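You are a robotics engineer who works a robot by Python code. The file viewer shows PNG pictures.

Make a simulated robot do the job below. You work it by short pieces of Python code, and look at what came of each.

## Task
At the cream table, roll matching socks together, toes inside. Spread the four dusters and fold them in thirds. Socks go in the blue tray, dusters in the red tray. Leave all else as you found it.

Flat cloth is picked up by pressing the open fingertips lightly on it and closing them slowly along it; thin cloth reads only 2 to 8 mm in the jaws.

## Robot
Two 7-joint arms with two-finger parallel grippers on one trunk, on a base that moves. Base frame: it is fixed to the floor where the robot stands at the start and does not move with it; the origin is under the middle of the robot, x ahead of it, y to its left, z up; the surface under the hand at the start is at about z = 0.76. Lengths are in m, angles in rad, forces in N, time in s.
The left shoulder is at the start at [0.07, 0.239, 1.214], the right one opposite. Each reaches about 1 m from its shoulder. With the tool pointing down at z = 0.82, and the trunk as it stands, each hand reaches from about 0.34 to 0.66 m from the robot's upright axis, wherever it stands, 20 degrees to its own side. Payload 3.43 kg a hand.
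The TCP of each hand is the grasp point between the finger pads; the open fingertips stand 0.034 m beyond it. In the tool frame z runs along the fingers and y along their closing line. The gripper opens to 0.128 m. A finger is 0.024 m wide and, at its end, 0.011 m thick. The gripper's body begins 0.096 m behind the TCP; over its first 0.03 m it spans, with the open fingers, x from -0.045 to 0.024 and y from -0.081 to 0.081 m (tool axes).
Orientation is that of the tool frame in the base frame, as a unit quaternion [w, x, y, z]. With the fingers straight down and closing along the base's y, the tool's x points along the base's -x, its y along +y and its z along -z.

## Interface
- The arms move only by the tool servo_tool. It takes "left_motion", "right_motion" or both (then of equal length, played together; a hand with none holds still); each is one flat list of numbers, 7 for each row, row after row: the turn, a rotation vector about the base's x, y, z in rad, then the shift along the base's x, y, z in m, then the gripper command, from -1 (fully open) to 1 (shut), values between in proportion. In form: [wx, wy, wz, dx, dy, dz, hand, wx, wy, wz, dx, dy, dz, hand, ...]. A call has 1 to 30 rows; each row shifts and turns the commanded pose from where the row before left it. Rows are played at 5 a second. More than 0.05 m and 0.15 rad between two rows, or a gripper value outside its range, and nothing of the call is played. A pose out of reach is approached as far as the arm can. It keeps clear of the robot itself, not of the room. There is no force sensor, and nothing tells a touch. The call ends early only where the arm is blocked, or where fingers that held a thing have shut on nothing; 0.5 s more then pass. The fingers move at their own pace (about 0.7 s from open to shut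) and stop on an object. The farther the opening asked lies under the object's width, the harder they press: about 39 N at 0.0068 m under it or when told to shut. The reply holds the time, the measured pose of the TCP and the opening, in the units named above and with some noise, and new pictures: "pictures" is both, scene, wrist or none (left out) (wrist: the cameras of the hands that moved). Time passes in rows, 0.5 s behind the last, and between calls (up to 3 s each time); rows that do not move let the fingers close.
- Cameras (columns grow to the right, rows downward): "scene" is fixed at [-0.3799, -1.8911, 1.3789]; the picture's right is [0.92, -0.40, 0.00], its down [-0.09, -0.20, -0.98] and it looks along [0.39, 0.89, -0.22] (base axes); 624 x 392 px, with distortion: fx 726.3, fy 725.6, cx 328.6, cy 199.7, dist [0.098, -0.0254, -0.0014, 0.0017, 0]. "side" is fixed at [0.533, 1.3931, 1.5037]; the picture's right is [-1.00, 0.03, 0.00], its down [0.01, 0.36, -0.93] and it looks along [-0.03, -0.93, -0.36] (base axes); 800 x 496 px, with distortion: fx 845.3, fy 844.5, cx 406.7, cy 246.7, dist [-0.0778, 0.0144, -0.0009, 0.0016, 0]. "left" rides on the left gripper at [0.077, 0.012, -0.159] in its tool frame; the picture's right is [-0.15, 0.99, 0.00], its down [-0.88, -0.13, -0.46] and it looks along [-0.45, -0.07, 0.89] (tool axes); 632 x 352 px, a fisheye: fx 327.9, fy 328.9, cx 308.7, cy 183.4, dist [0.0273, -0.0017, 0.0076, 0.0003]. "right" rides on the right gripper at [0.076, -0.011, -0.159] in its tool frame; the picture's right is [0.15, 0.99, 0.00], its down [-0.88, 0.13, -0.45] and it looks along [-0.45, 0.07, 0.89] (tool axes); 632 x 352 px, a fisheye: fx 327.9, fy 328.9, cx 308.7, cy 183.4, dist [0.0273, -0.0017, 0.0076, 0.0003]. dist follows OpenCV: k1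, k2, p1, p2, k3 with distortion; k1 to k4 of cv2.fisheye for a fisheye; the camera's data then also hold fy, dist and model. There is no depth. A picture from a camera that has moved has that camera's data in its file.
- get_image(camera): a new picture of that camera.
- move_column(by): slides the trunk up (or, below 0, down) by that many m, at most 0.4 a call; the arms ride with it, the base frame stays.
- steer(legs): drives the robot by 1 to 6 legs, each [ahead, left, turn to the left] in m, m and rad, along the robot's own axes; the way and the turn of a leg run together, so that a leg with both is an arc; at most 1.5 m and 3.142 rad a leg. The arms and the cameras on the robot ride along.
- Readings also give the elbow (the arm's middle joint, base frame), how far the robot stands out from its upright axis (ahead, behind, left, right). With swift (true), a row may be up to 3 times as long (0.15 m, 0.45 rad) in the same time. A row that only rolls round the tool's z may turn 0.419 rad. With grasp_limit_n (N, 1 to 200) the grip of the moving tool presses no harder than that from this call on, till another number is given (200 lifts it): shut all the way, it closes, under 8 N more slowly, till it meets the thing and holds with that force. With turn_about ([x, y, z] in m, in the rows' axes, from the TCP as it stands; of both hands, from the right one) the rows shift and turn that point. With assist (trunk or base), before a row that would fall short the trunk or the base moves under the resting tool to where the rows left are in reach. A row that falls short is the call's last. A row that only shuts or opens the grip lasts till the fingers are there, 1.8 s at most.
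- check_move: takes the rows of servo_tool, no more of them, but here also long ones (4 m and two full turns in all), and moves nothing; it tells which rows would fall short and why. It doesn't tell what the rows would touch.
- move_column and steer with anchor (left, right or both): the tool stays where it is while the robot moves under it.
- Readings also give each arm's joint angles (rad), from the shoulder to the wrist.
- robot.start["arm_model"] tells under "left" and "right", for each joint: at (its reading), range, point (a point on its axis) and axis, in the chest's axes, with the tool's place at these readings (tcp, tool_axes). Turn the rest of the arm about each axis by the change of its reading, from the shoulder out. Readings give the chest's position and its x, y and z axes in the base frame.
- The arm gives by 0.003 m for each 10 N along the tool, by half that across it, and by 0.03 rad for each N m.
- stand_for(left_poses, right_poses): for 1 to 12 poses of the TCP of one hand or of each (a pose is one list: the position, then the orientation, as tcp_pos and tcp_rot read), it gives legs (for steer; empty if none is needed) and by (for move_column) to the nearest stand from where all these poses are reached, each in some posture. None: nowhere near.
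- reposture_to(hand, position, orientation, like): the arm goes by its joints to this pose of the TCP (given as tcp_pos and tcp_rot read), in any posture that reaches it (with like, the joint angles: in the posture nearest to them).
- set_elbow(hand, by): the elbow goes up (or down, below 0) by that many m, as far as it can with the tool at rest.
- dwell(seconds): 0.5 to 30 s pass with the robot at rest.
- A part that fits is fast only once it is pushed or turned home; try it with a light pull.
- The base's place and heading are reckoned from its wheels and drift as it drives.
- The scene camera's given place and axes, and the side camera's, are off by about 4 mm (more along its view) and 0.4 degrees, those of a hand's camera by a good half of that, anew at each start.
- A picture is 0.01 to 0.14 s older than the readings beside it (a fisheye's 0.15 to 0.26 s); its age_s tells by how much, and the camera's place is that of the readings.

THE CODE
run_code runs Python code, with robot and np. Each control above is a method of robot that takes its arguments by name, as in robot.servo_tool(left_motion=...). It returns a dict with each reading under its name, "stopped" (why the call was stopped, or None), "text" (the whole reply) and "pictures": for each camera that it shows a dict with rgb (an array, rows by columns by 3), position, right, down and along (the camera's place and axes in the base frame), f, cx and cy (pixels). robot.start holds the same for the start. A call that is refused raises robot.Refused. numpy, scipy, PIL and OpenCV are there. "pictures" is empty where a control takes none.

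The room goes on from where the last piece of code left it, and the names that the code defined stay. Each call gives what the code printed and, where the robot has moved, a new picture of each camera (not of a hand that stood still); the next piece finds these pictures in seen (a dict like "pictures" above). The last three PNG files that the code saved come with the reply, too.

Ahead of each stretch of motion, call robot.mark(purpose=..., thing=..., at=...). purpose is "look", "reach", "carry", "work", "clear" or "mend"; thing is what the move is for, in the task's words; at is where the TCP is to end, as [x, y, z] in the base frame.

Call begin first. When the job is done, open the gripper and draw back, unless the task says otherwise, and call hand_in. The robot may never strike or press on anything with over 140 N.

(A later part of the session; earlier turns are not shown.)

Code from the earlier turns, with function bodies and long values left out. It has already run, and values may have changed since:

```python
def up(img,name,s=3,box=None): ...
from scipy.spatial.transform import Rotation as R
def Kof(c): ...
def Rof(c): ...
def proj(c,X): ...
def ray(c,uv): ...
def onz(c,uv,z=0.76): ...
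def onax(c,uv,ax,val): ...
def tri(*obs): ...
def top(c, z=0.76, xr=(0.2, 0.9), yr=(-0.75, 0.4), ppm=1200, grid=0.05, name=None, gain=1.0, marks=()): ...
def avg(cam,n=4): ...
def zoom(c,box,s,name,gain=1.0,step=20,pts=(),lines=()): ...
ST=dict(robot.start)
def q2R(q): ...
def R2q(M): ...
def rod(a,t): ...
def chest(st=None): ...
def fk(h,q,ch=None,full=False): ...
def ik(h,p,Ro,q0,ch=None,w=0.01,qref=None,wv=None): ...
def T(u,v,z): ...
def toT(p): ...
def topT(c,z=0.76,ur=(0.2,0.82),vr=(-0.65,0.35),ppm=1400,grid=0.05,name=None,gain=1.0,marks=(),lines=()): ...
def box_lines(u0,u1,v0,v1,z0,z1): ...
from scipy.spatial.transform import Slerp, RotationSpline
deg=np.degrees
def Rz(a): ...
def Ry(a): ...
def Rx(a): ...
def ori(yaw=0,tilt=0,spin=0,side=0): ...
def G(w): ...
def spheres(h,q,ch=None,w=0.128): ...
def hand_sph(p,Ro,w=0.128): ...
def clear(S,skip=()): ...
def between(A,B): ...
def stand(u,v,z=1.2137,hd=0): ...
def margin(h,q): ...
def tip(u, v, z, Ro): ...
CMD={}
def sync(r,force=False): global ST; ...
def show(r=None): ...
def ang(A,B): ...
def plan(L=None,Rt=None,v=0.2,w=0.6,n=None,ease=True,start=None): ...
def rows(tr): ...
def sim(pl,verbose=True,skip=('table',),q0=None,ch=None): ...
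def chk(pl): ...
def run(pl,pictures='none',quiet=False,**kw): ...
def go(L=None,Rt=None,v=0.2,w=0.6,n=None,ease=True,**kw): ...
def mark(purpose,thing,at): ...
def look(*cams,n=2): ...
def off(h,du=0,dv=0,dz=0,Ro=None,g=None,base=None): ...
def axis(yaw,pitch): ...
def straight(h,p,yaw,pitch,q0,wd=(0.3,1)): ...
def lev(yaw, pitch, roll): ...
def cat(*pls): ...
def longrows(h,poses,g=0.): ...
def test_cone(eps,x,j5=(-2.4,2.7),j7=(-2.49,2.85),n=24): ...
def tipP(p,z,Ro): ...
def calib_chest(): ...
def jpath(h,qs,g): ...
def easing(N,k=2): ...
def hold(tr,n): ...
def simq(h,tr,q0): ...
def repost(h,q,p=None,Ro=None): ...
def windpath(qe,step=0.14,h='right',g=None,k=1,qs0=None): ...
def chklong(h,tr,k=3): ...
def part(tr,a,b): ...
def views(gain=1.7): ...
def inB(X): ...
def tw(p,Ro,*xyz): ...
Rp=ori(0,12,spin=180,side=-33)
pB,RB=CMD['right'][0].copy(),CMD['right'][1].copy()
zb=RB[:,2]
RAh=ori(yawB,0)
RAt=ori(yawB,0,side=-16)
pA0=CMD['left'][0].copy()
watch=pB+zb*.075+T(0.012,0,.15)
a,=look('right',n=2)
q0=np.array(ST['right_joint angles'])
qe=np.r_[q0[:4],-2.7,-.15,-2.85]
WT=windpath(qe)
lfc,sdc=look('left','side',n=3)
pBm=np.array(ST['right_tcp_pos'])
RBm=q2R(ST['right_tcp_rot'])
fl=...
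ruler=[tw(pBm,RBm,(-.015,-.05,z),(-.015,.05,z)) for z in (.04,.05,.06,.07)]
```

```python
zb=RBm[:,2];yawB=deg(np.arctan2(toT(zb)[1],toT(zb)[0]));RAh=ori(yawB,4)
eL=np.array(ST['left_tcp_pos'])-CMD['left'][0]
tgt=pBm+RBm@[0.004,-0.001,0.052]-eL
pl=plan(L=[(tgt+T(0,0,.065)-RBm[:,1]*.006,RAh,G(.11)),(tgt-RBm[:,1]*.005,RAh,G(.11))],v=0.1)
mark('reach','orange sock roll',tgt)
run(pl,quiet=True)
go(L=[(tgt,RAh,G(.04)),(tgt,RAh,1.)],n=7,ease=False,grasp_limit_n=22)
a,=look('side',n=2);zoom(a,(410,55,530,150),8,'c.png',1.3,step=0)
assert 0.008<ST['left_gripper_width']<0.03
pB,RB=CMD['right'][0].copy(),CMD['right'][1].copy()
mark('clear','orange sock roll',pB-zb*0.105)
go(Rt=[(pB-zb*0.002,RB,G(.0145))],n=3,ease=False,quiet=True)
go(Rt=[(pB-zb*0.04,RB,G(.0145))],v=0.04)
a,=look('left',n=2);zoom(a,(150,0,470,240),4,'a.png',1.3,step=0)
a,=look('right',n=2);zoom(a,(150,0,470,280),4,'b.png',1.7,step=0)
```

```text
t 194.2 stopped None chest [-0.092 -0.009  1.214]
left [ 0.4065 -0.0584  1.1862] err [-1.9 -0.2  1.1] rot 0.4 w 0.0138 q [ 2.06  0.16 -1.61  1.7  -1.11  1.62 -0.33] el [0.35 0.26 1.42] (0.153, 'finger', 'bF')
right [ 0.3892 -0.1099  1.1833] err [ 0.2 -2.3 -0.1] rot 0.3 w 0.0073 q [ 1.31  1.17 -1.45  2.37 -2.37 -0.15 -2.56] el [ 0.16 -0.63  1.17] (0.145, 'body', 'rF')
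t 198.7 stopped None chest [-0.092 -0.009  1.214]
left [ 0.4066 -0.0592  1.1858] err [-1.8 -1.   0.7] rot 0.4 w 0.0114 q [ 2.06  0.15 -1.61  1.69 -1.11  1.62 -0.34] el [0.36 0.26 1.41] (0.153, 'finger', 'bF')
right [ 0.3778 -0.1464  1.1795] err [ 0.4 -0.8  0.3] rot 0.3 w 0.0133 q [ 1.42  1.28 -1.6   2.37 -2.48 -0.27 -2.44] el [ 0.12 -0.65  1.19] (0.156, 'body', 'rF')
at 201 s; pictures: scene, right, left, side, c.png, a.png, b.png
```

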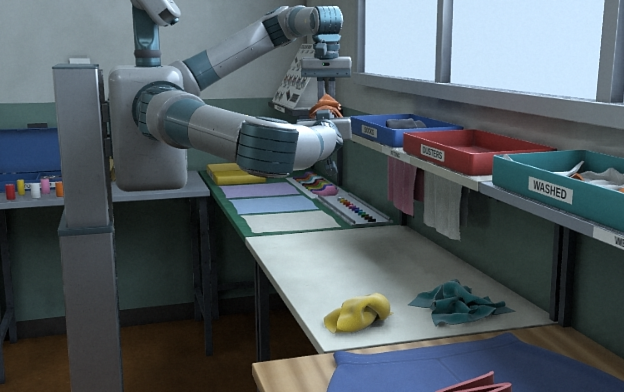

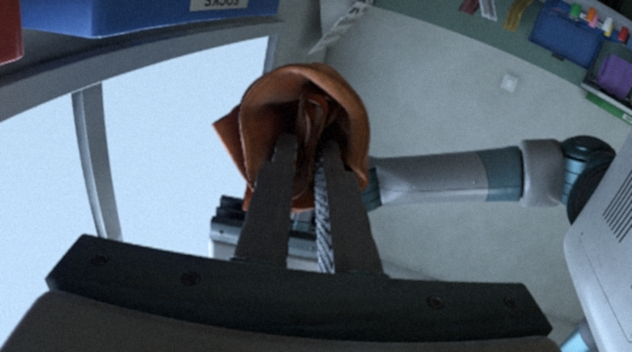

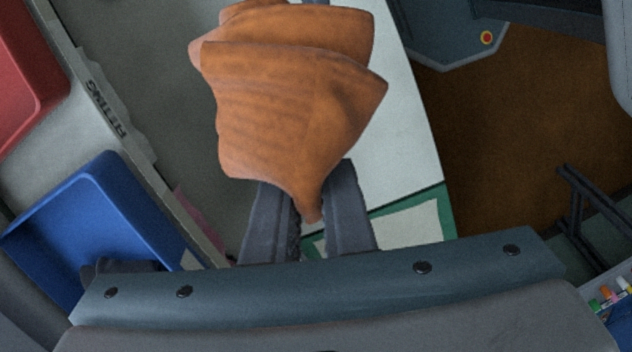

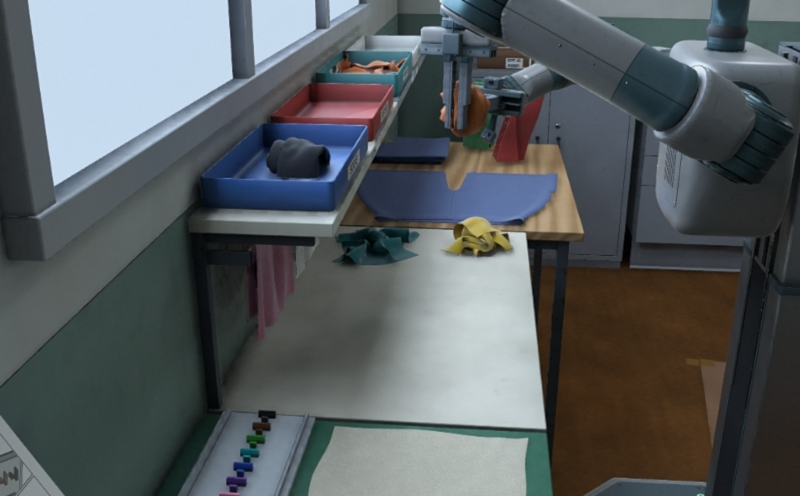

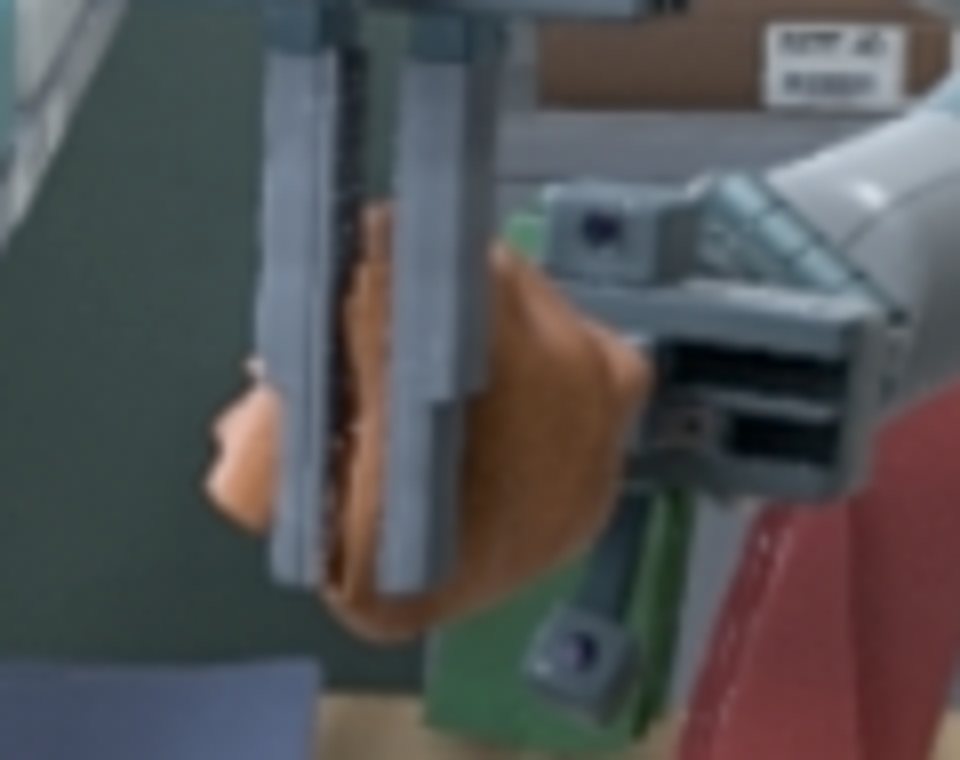

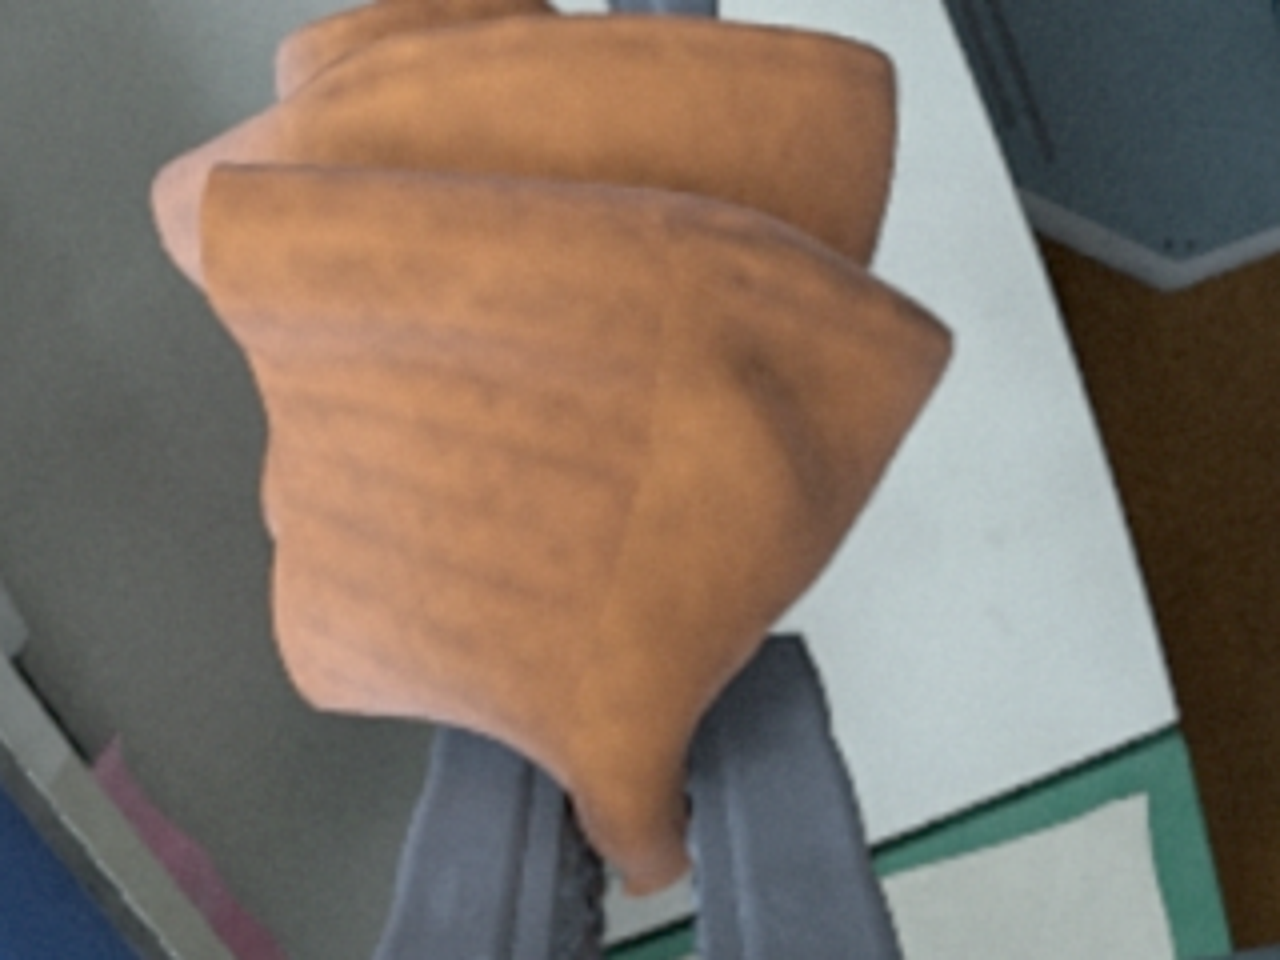

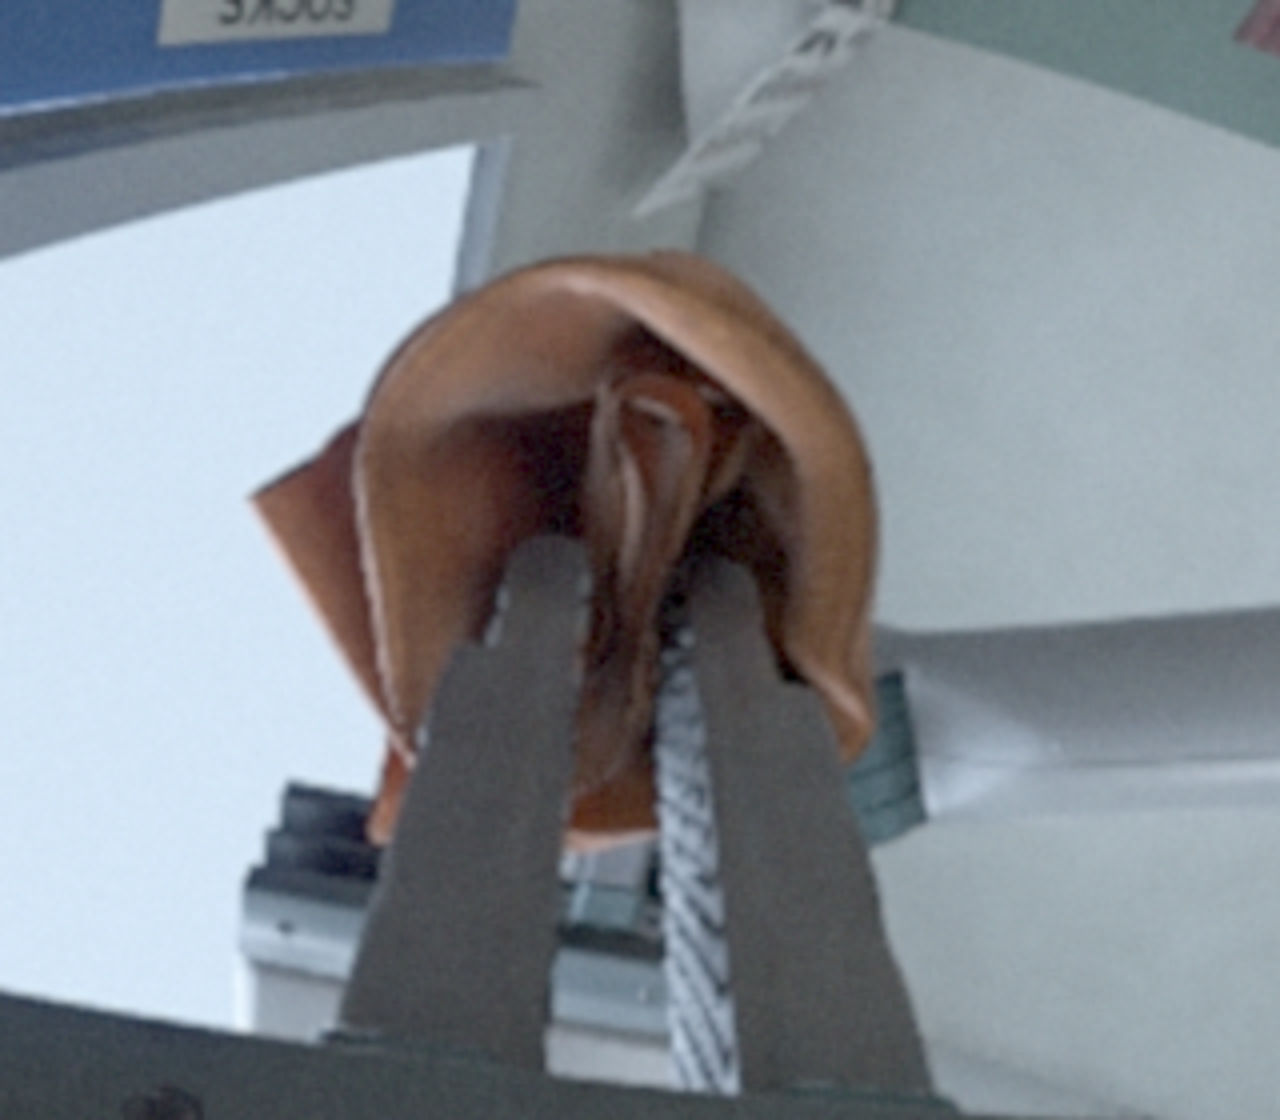

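```python
go(Rt=[(pB-zb*0.105,RB,G(.0145))],v=0.08,quiet=True)
a,=look('right',n=2);zoom(a,(200,0,420,200),5,'b.png',1.7,step=0)
sl=Slerp([0,1],R.from_matrix([CMD['left'][1],Rp]))
pl=plan(L=[(T(.48,.01,1.225),sl(.35).as_matrix(),1.),(T(.595,.10,1.23),sl(.75).as_matrix(),1.),(T(.638,.128,1.185),Rp,1.)],v=0.16)
sim(pl)
mark('carry','orange sock roll',T(.638,.162,1.137))
run(pl)
a,=look('left',n=2);zoom(a,(130,0,490,260),3.5,'a.png',1.3,step=0)
a,=look('side',n=2);zoom(a,(220,80,380,220),8,'c.png',1.3,step=10)
```

```text
rows 17 worst {'left': (0.045, 'cam', 'win', 17)} between (0.145, 'finger', 'finger', 1) {'left': array([ 1.92,  0.63, -1.73,  1.34, -0.98,  1.16,  0.6 ])}
t 207.2 stopped None chest [-0.092 -0.008  1.213]
left [0.6351 0.127  1.1858] err [-2.9 -1.   0.8] rot 0.2 w 0.0099 q [ 1.94  0.64 -1.76  1.37 -0.96  1.14  0.61] el [0.32 0.46 1.34] (0.054, 'cam', 'win')
right [ 0.3583 -0.2081  1.1727] err [-0.1 -0.6  0.5] rot 0.4 w 0.0133 q [ 1.51  1.45 -1.72  2.34 -2.71 -0.46 -2.22] el [ 0.05 -0.67  1.2 ] (0.174, 'body', 'rF')
at 208 s; pictures: scene, right, left, side, b.png, a.png, c.png
```

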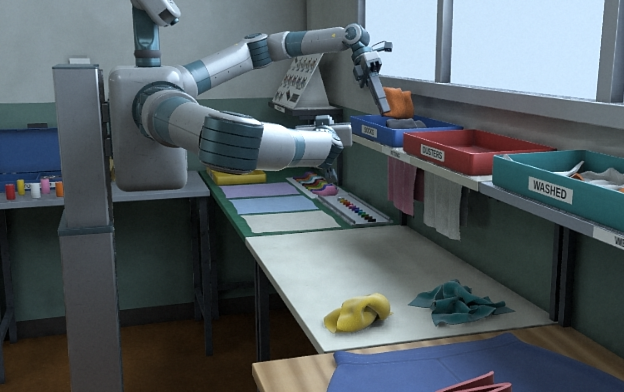

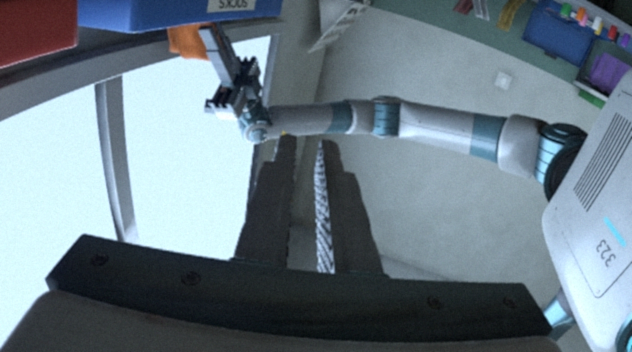

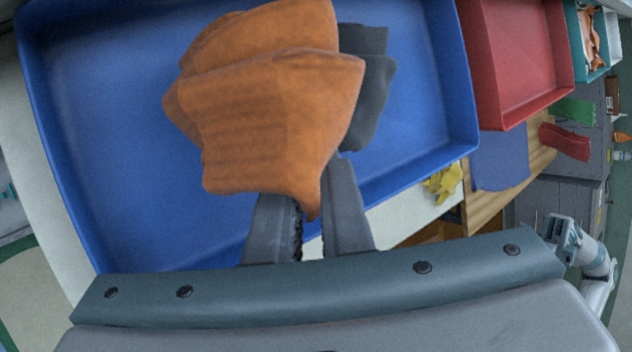

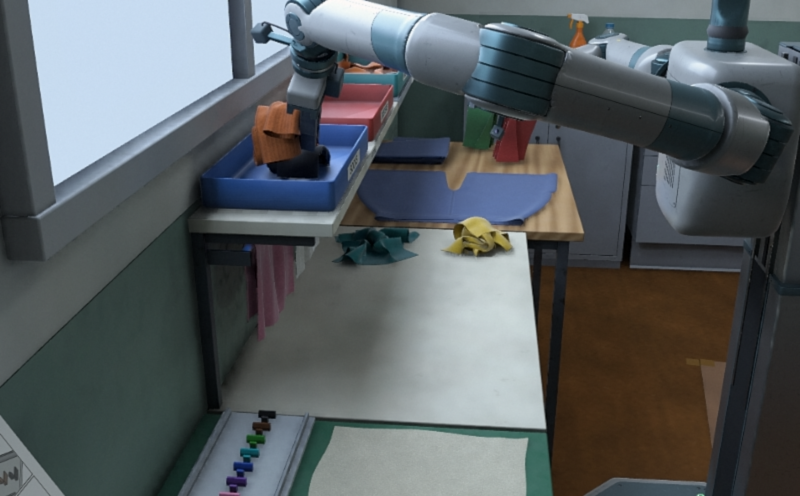

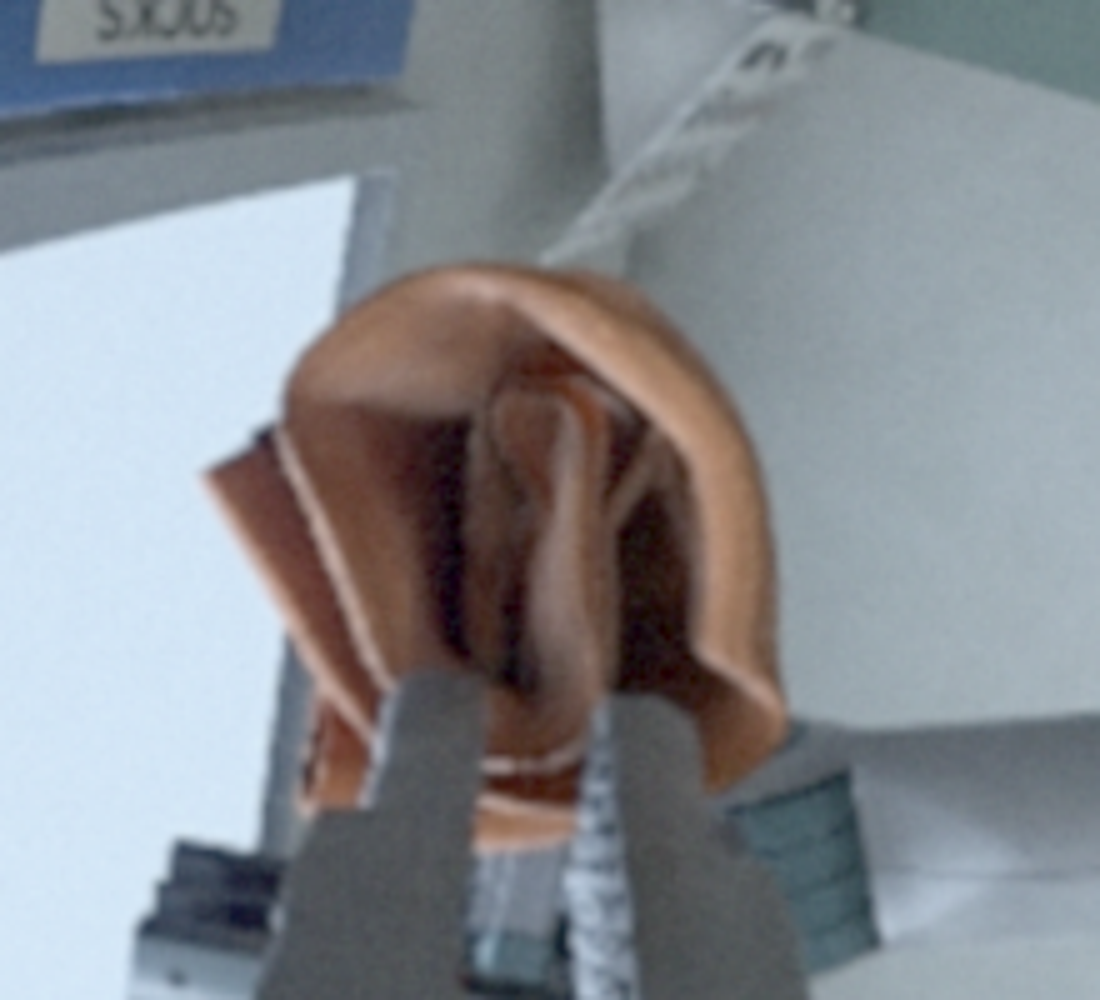

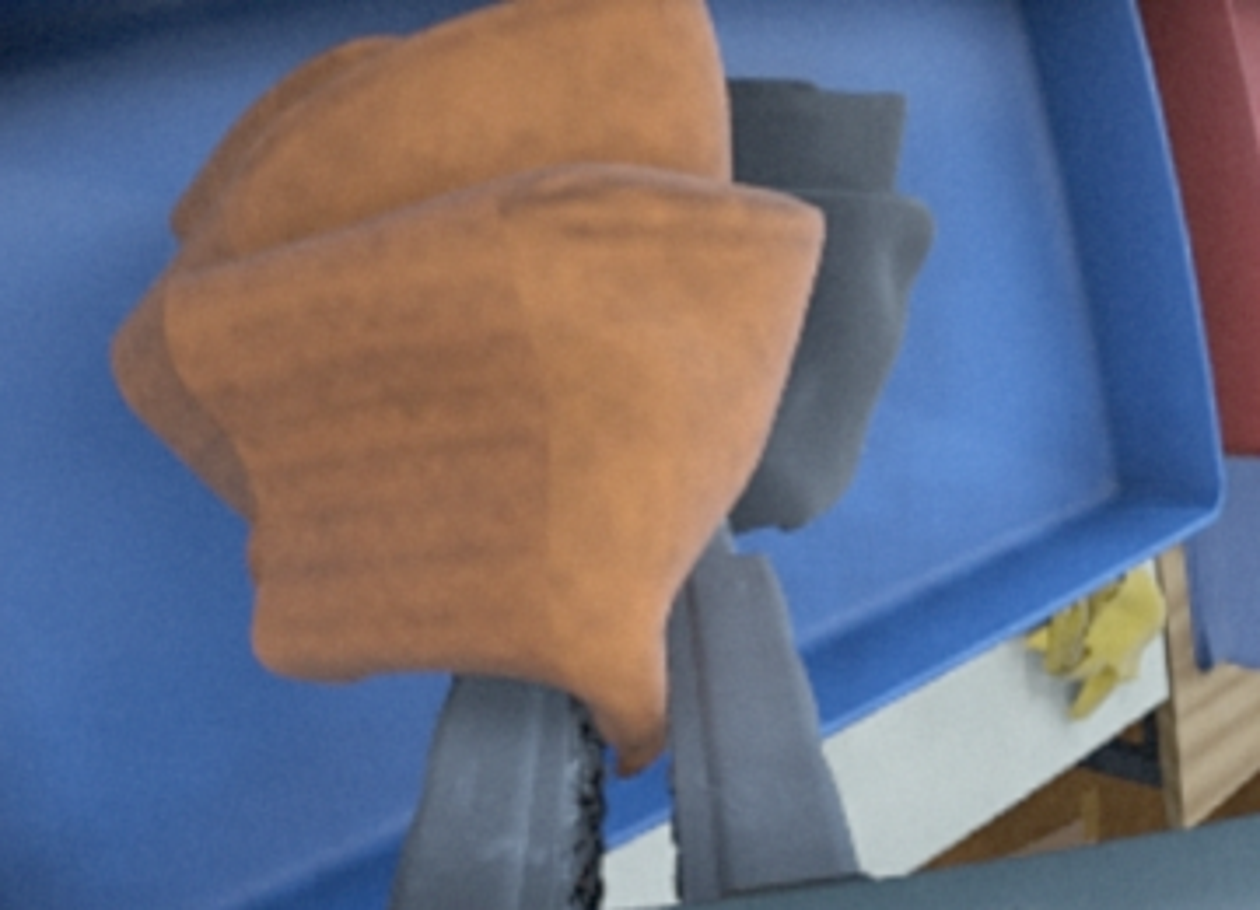

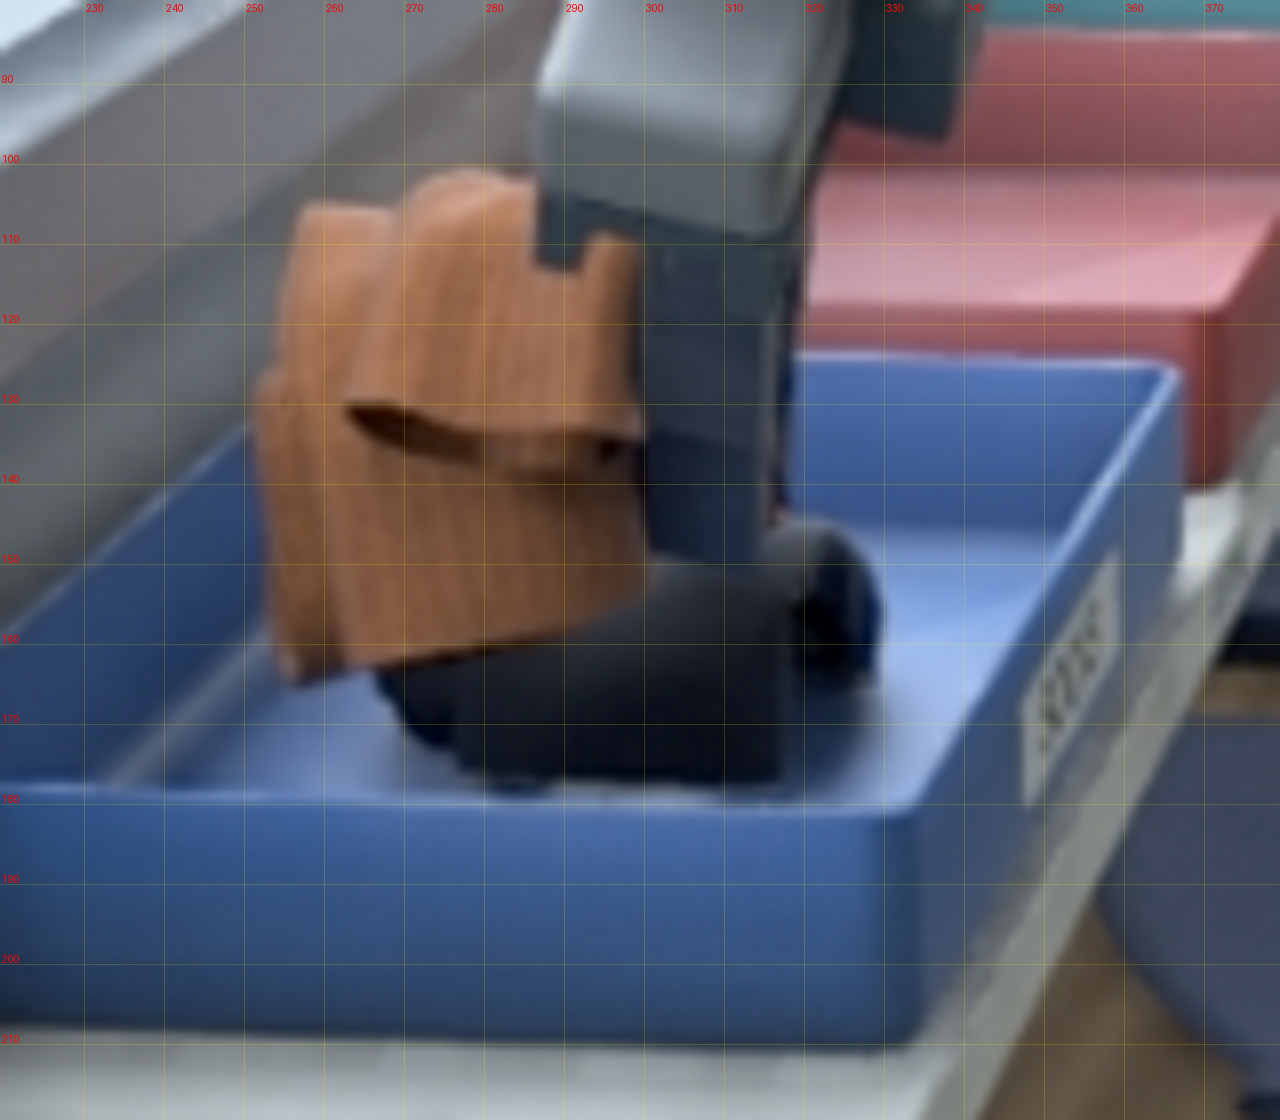

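```python
dst=T(.638,0.168,1.137)
pl=plan(L=[(T(.638,.136,1.158),Rp,1.),(T(.638,.151,1.144),Rp,1.),(dst,Rp,1.)],v=0.06);sim(pl)
run(pl,quiet=True)
mark('clear','orange sock roll',T(.56,.2,1.225))
go(L=[(dst+T(0,0.006,.004),Rp,G(.03)),(dst+T(-.008,0.010,.009),Rp,G(.042)),(dst+T(-.03,.012,.014),Rp,G(.042))],n=7,ease=False,quiet=True)
go(L=[(dst+T(-.035,.022,.06),Rp,G(.045)),(T(.59,.19,1.225),Rp,G(.048))],v=0.12)
a,=look('left',n=3);zoom(a,(130,0,490,260),4,'a.png',1.3,step=0)
a,=look('side',n=3);zoom(a,(220,90,380,220),8,'b.png',1.3,step=0)
a,=look('scene',n=3);zoom(a,(350,90,470,160),10,'c.png',1.3,step=0)
```

```text
rows 7 worst {'left': (0.033, 'finger', 'shelf', 7)} between (0.349, 'upper', 'upper', 1) {'left': array([ 1.87,  0.7 , -1.77,  1.37, -0.98,  1.11,  0.52])}
t 213.2 stopped None chest [-0.092 -0.008  1.214]
left [0.5877 0.1888 1.2262] err [-2.3 -1.2  1.2] rot 0.2 w 0.0478 q [ 2.02  0.79 -1.74  1.49 -0.95  1.23  0.63] el [0.27 0.51 1.35] (0.062, 'finger', 'bF')
right [ 0.3583 -0.2079  1.1727] err [-0.1 -0.4  0.5] rot 0.3 w 0.0133 q [ 1.5   1.45 -1.72  2.34 -2.71 -0.46 -2.23] el [ 0.05 -0.67  1.2 ] (0.175, 'body', 'rF')
at 213 s; pictures: scene, left, side, a.png, b.png, c.png
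```

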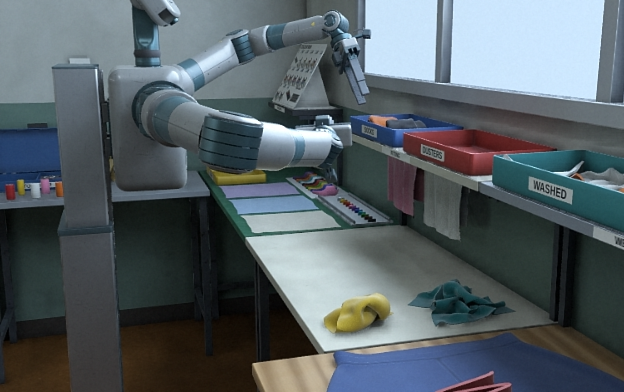

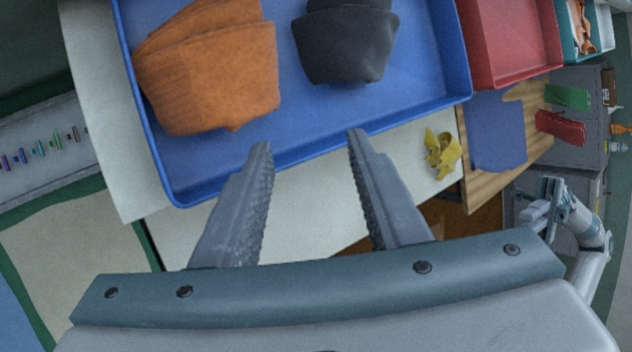

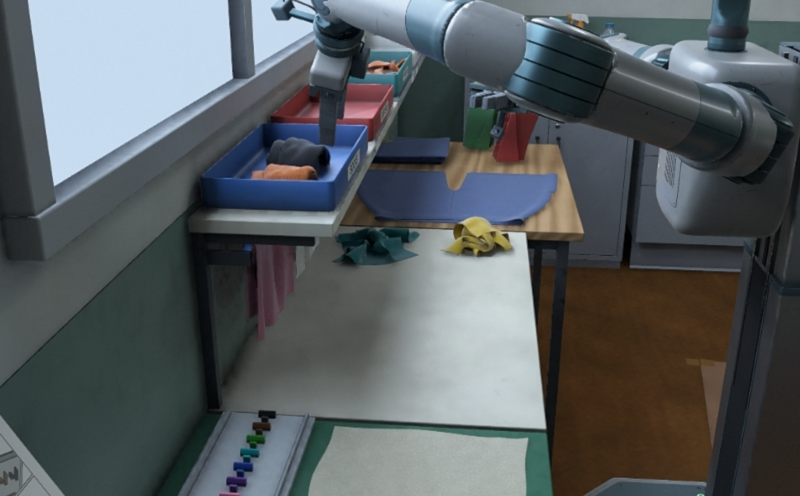

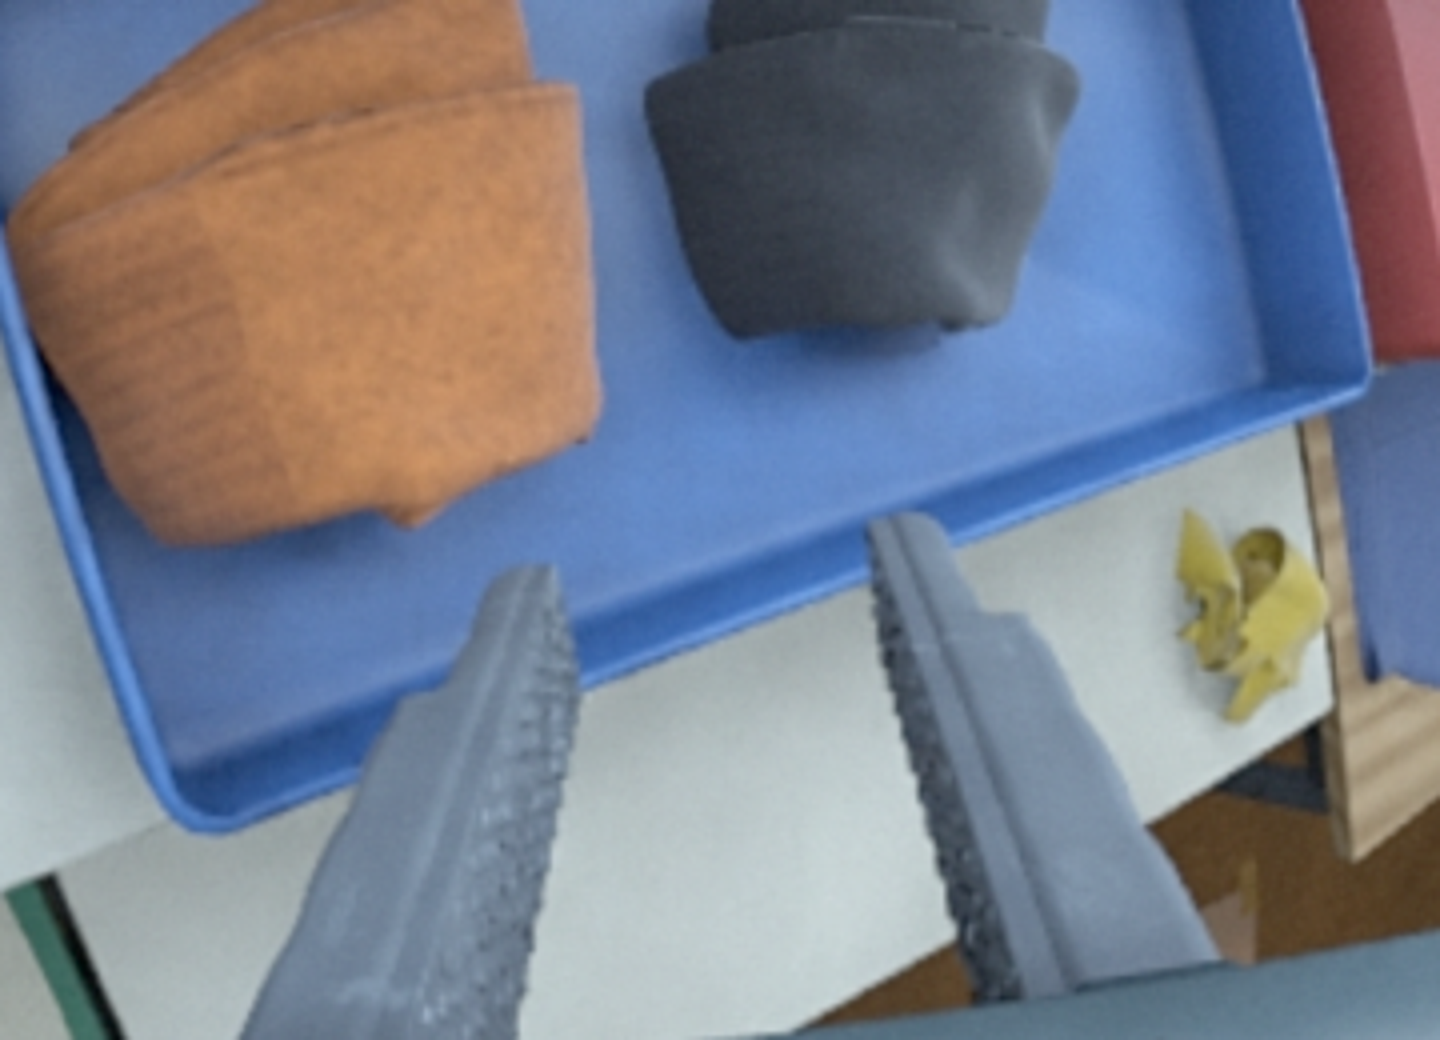

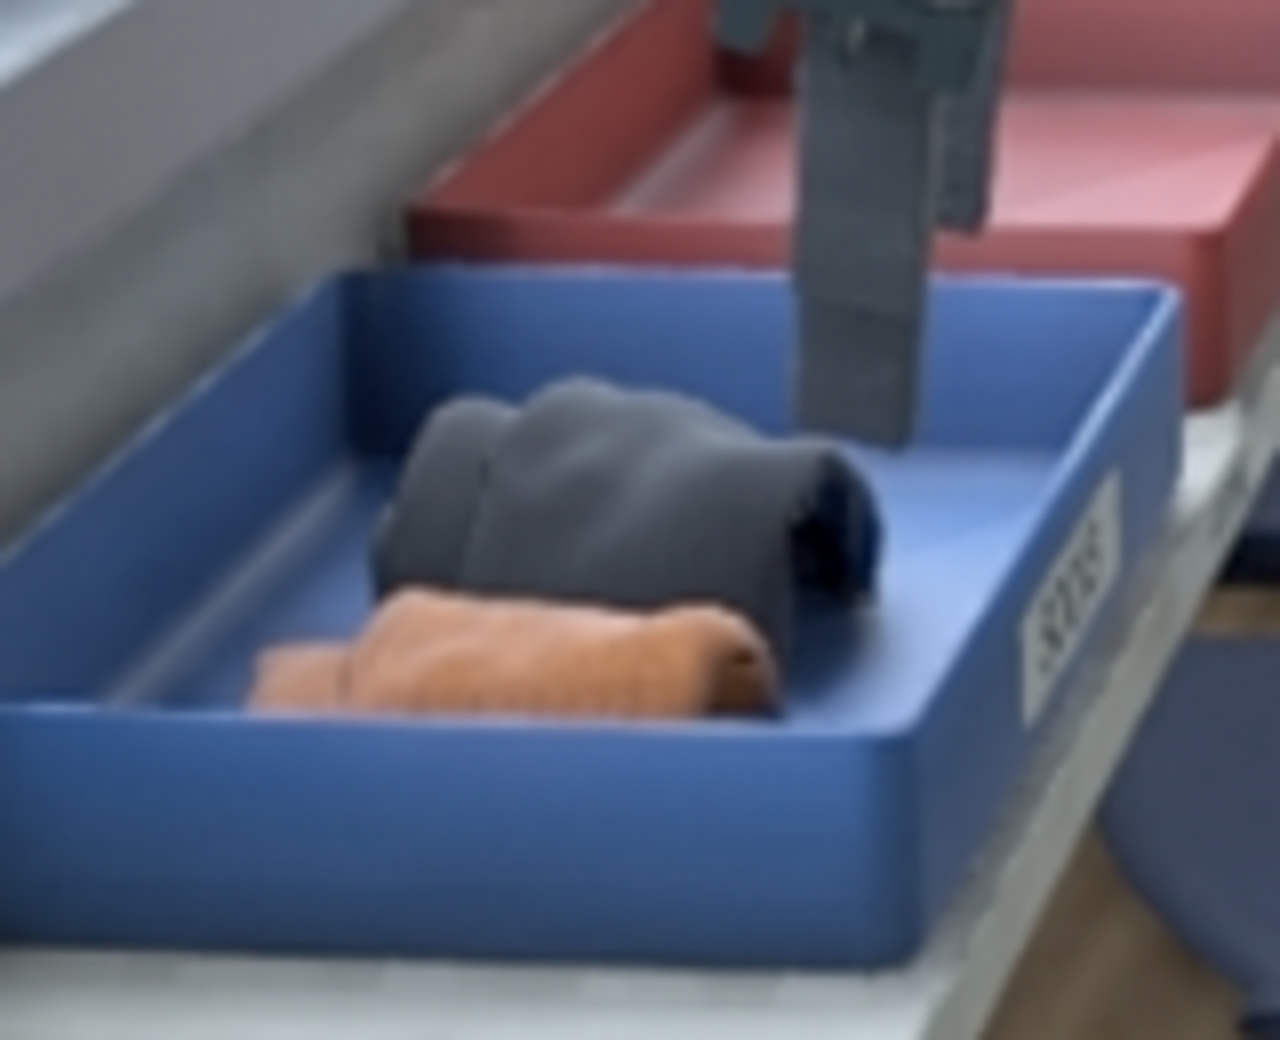

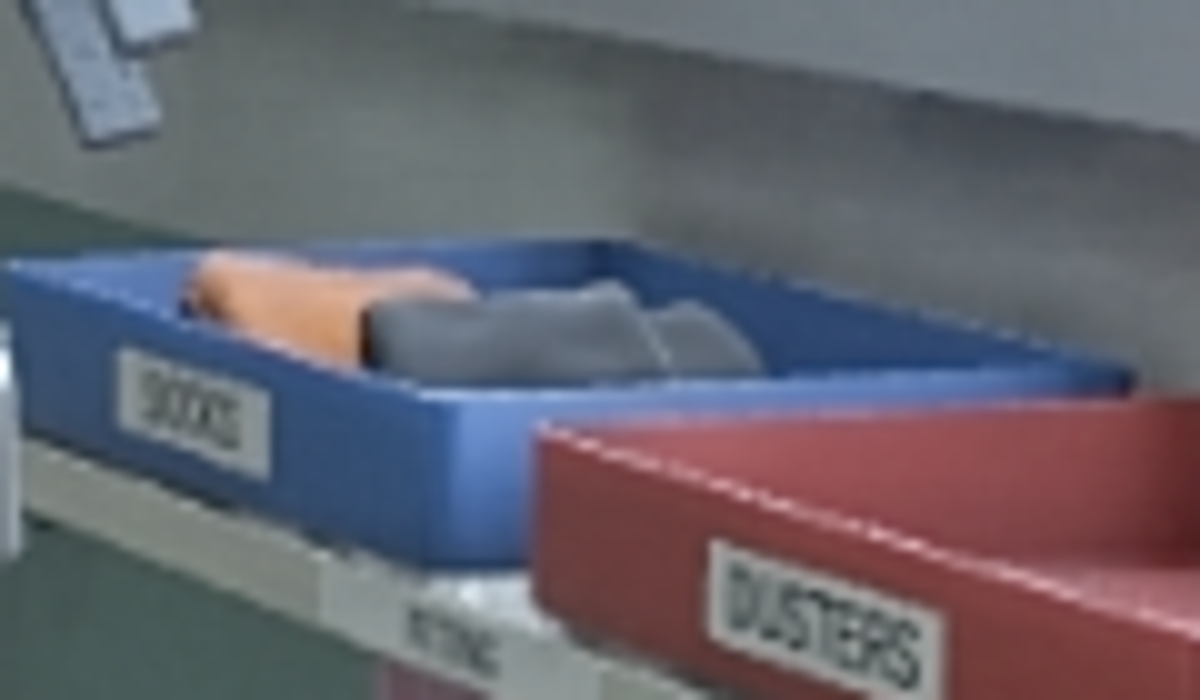

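```python
a,=look('left',n=3);topT(a,1.115,ur=(.56,.8),vr=(-.12,.28),ppm=3200,grid=.02,name='a.png',gain=1.3)
a,=look('right',n=3);zoom(a,(60,0,330,120),5,'b.png',1.5,step=0)
```

```text
at 213 s; pictures: a.png, b.png
```

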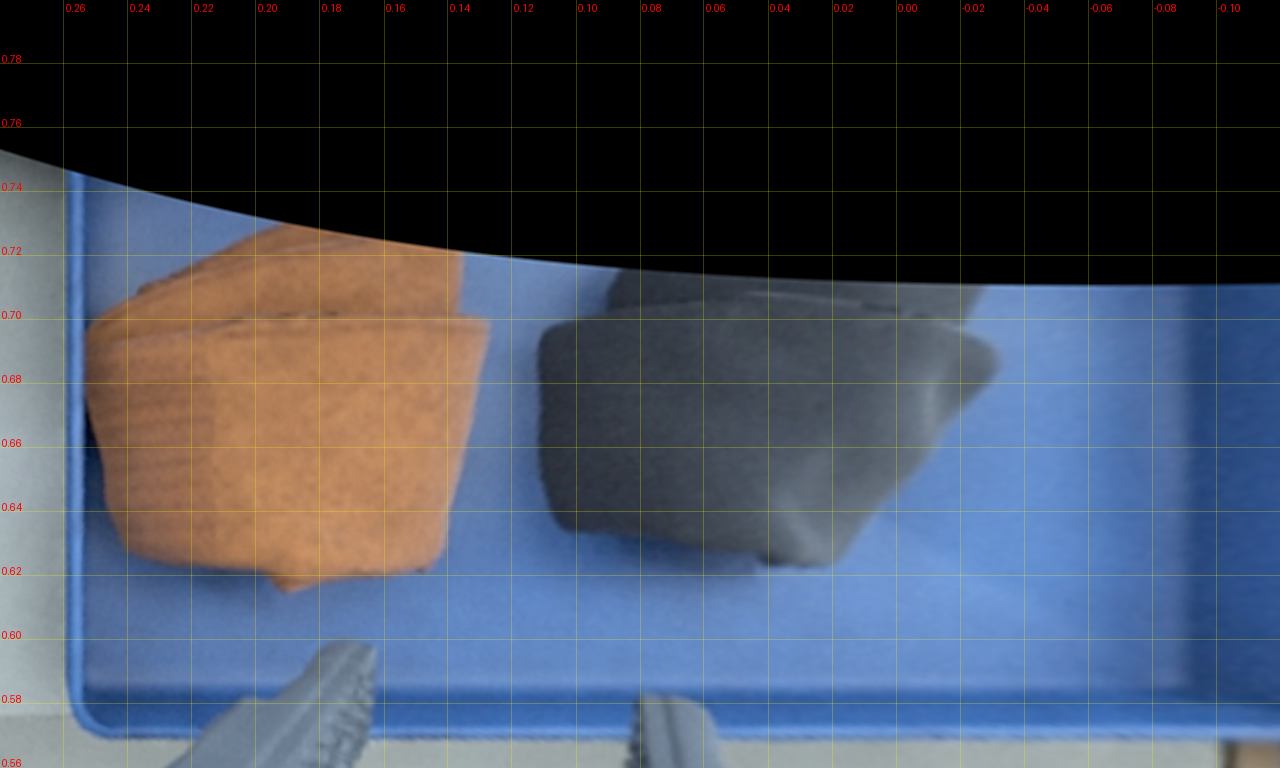

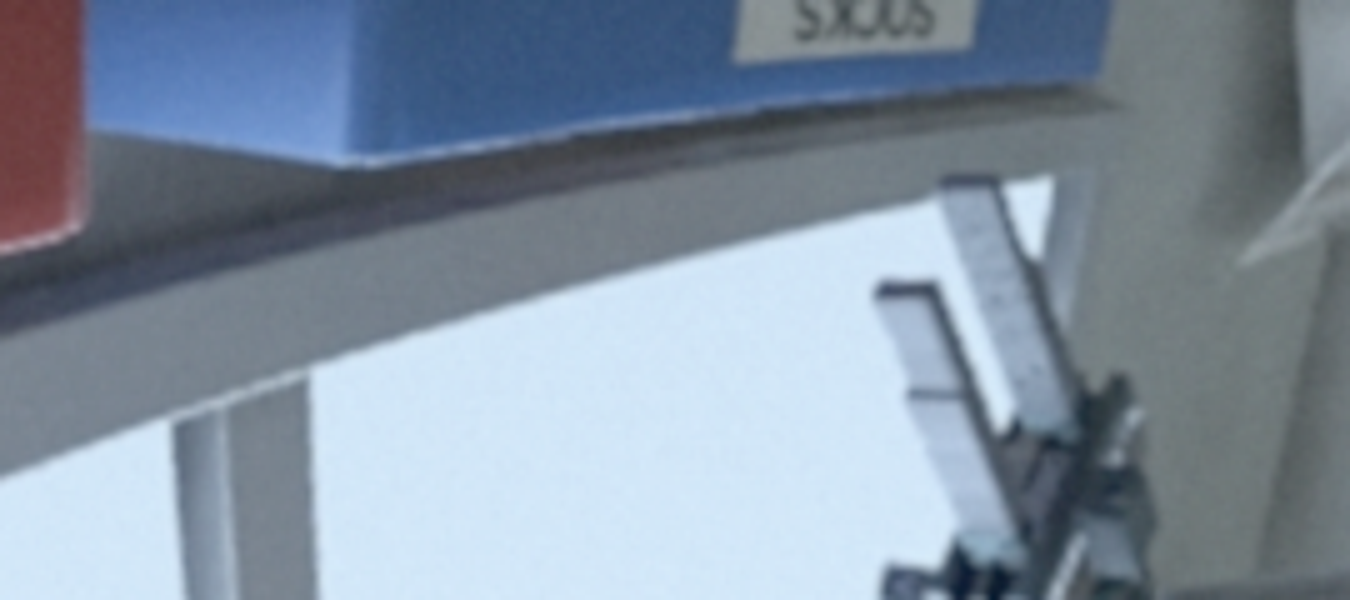

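```python
def tp(u,v,z,Ro,d=0.034): return T(u,v,z)-Ro[:,2]*d
def rot_path(R0,R1,t): return Slerp([0,1],R.from_matrix([R0,R1]))(t).as_matrix()
RgL=lev(-50,-15,0);RgR=lev(50,-15,0)
print(toT(RgL.T).round(2),toT(RgR.T).round(2))
preL=tp(.705,.232,.877,RgL,.034+.09);preR=tp(.703,.058,.873,RgR,.034+.09)
R0=CMD['right'][1]
mR1=lev(68,-5,180+60);mR2=lev(60,-12,180+125)
print(deg(ang(R0,mR1)),deg(ang(mR1,mR2)),deg(ang(mR2,RgR)))
pl=plan(L=[(T(.47,.25,1.17),rot_path(CMD['left'][1],RgL,.3),G(.045)),(T(.45,.31,.96),rot_path(CMD['left'][1],RgL,.8),G(.045)),(preL,RgL,G(.045))],
        Rt=[(T(.39,-.16,1.08),mR1,G(.03)),(T(.46,-.10,.95),mR2,G(.045)),(preR,RgR,G(.045))])
q=sim(pl);chk(pl)
print(simq('right',pl['right'],ST['right_joint angles'])[::3].round(2));print(simq('left',pl['left'],ST['left_joint angles'])[::3].round(2))
```

```text
[[ 0.17 -0.2   0.97]
 [-0.77 -0.64  0.  ]
 [ 0.62 -0.74 -0.26]] [[ 0.17  0.2   0.97]
 [ 0.77 -0.64  0.  ]
 [ 0.62  0.74 -0.26]]
64.74420879453952 66.92896455817986 58.16094988003469
rows 29 worst {'left': (0.056, 'finger', 'bF', 2), 'right': (0.027, 'cam', 'shelf', 29)} between (0.298, 'finger', 'finger', 29) {'left': array([ 0.86,  1.04, -1.16,  1.43, -0.38,  0.49, -1.64]), 'right': array([ 0.57,  0.4 , -0.66,  1.67, -2.13,  0.6 , -0.34])}
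every row is in reach
[[ 1.5   1.45 -1.72  2.34 -2.71 -0.46 -2.23]
 [ 1.5   1.41 -1.76  2.35 -2.63 -0.38 -2.06]
 [ 1.5   1.36 -1.82  2.36 -2.52 -0.28 -1.86]
 [ 1.52  1.29 -1.88  2.34 -2.41 -0.22 -1.66]
 [ 1.32  1.23 -1.73  2.31 -2.14 -0.14 -1.65]
 [ 0.85  1.13 -1.27  2.26 -1.95  0.04 -1.59]
 [ 0.63  0.99 -1.02  2.19 -2.01  0.21 -1.29]
 [ 0.54  0.84 -0.89  2.1  -2.05  0.35 -0.99]
 [ 0.5   0.66 -0.78  1.96 -2.1   0.45 -0.71]
 [ 0.53  0.48 -0.7   1.78 -2.12  0.56 -0.46]]
[[ 2.02  0.79 -1.74  1.49 -0.95  1.23  0.63]
 [ 2.04  0.91 -1.73  1.68 -1.01  1.15  0.64]
 [ 2.05  1.06 -1.73  1.9  -1.1   1.06  0.64]
 [ 2.02  1.19 -1.74  2.04 -1.19  0.97  0.59]
 [ 1.95  1.31 -1.77  2.14 -1.3   0.82  0.46]
 [ 1.79  1.42 -1.86  2.2  -1.42  0.55  0.21]
 [ 1.57  1.46 -1.92  2.16 -1.26  0.24 -0.29]
 [ 0.99  1.45 -1.46  2.07 -0.54  0.16 -1.24]
 [ 0.78  1.33 -1.23  1.89 -0.36  0.25 -1.52]
 [ 0.81  1.15 -1.17  1.6  -0.37  0.4  -1.6 ]]
at 213 s; pictures: scene, side
```

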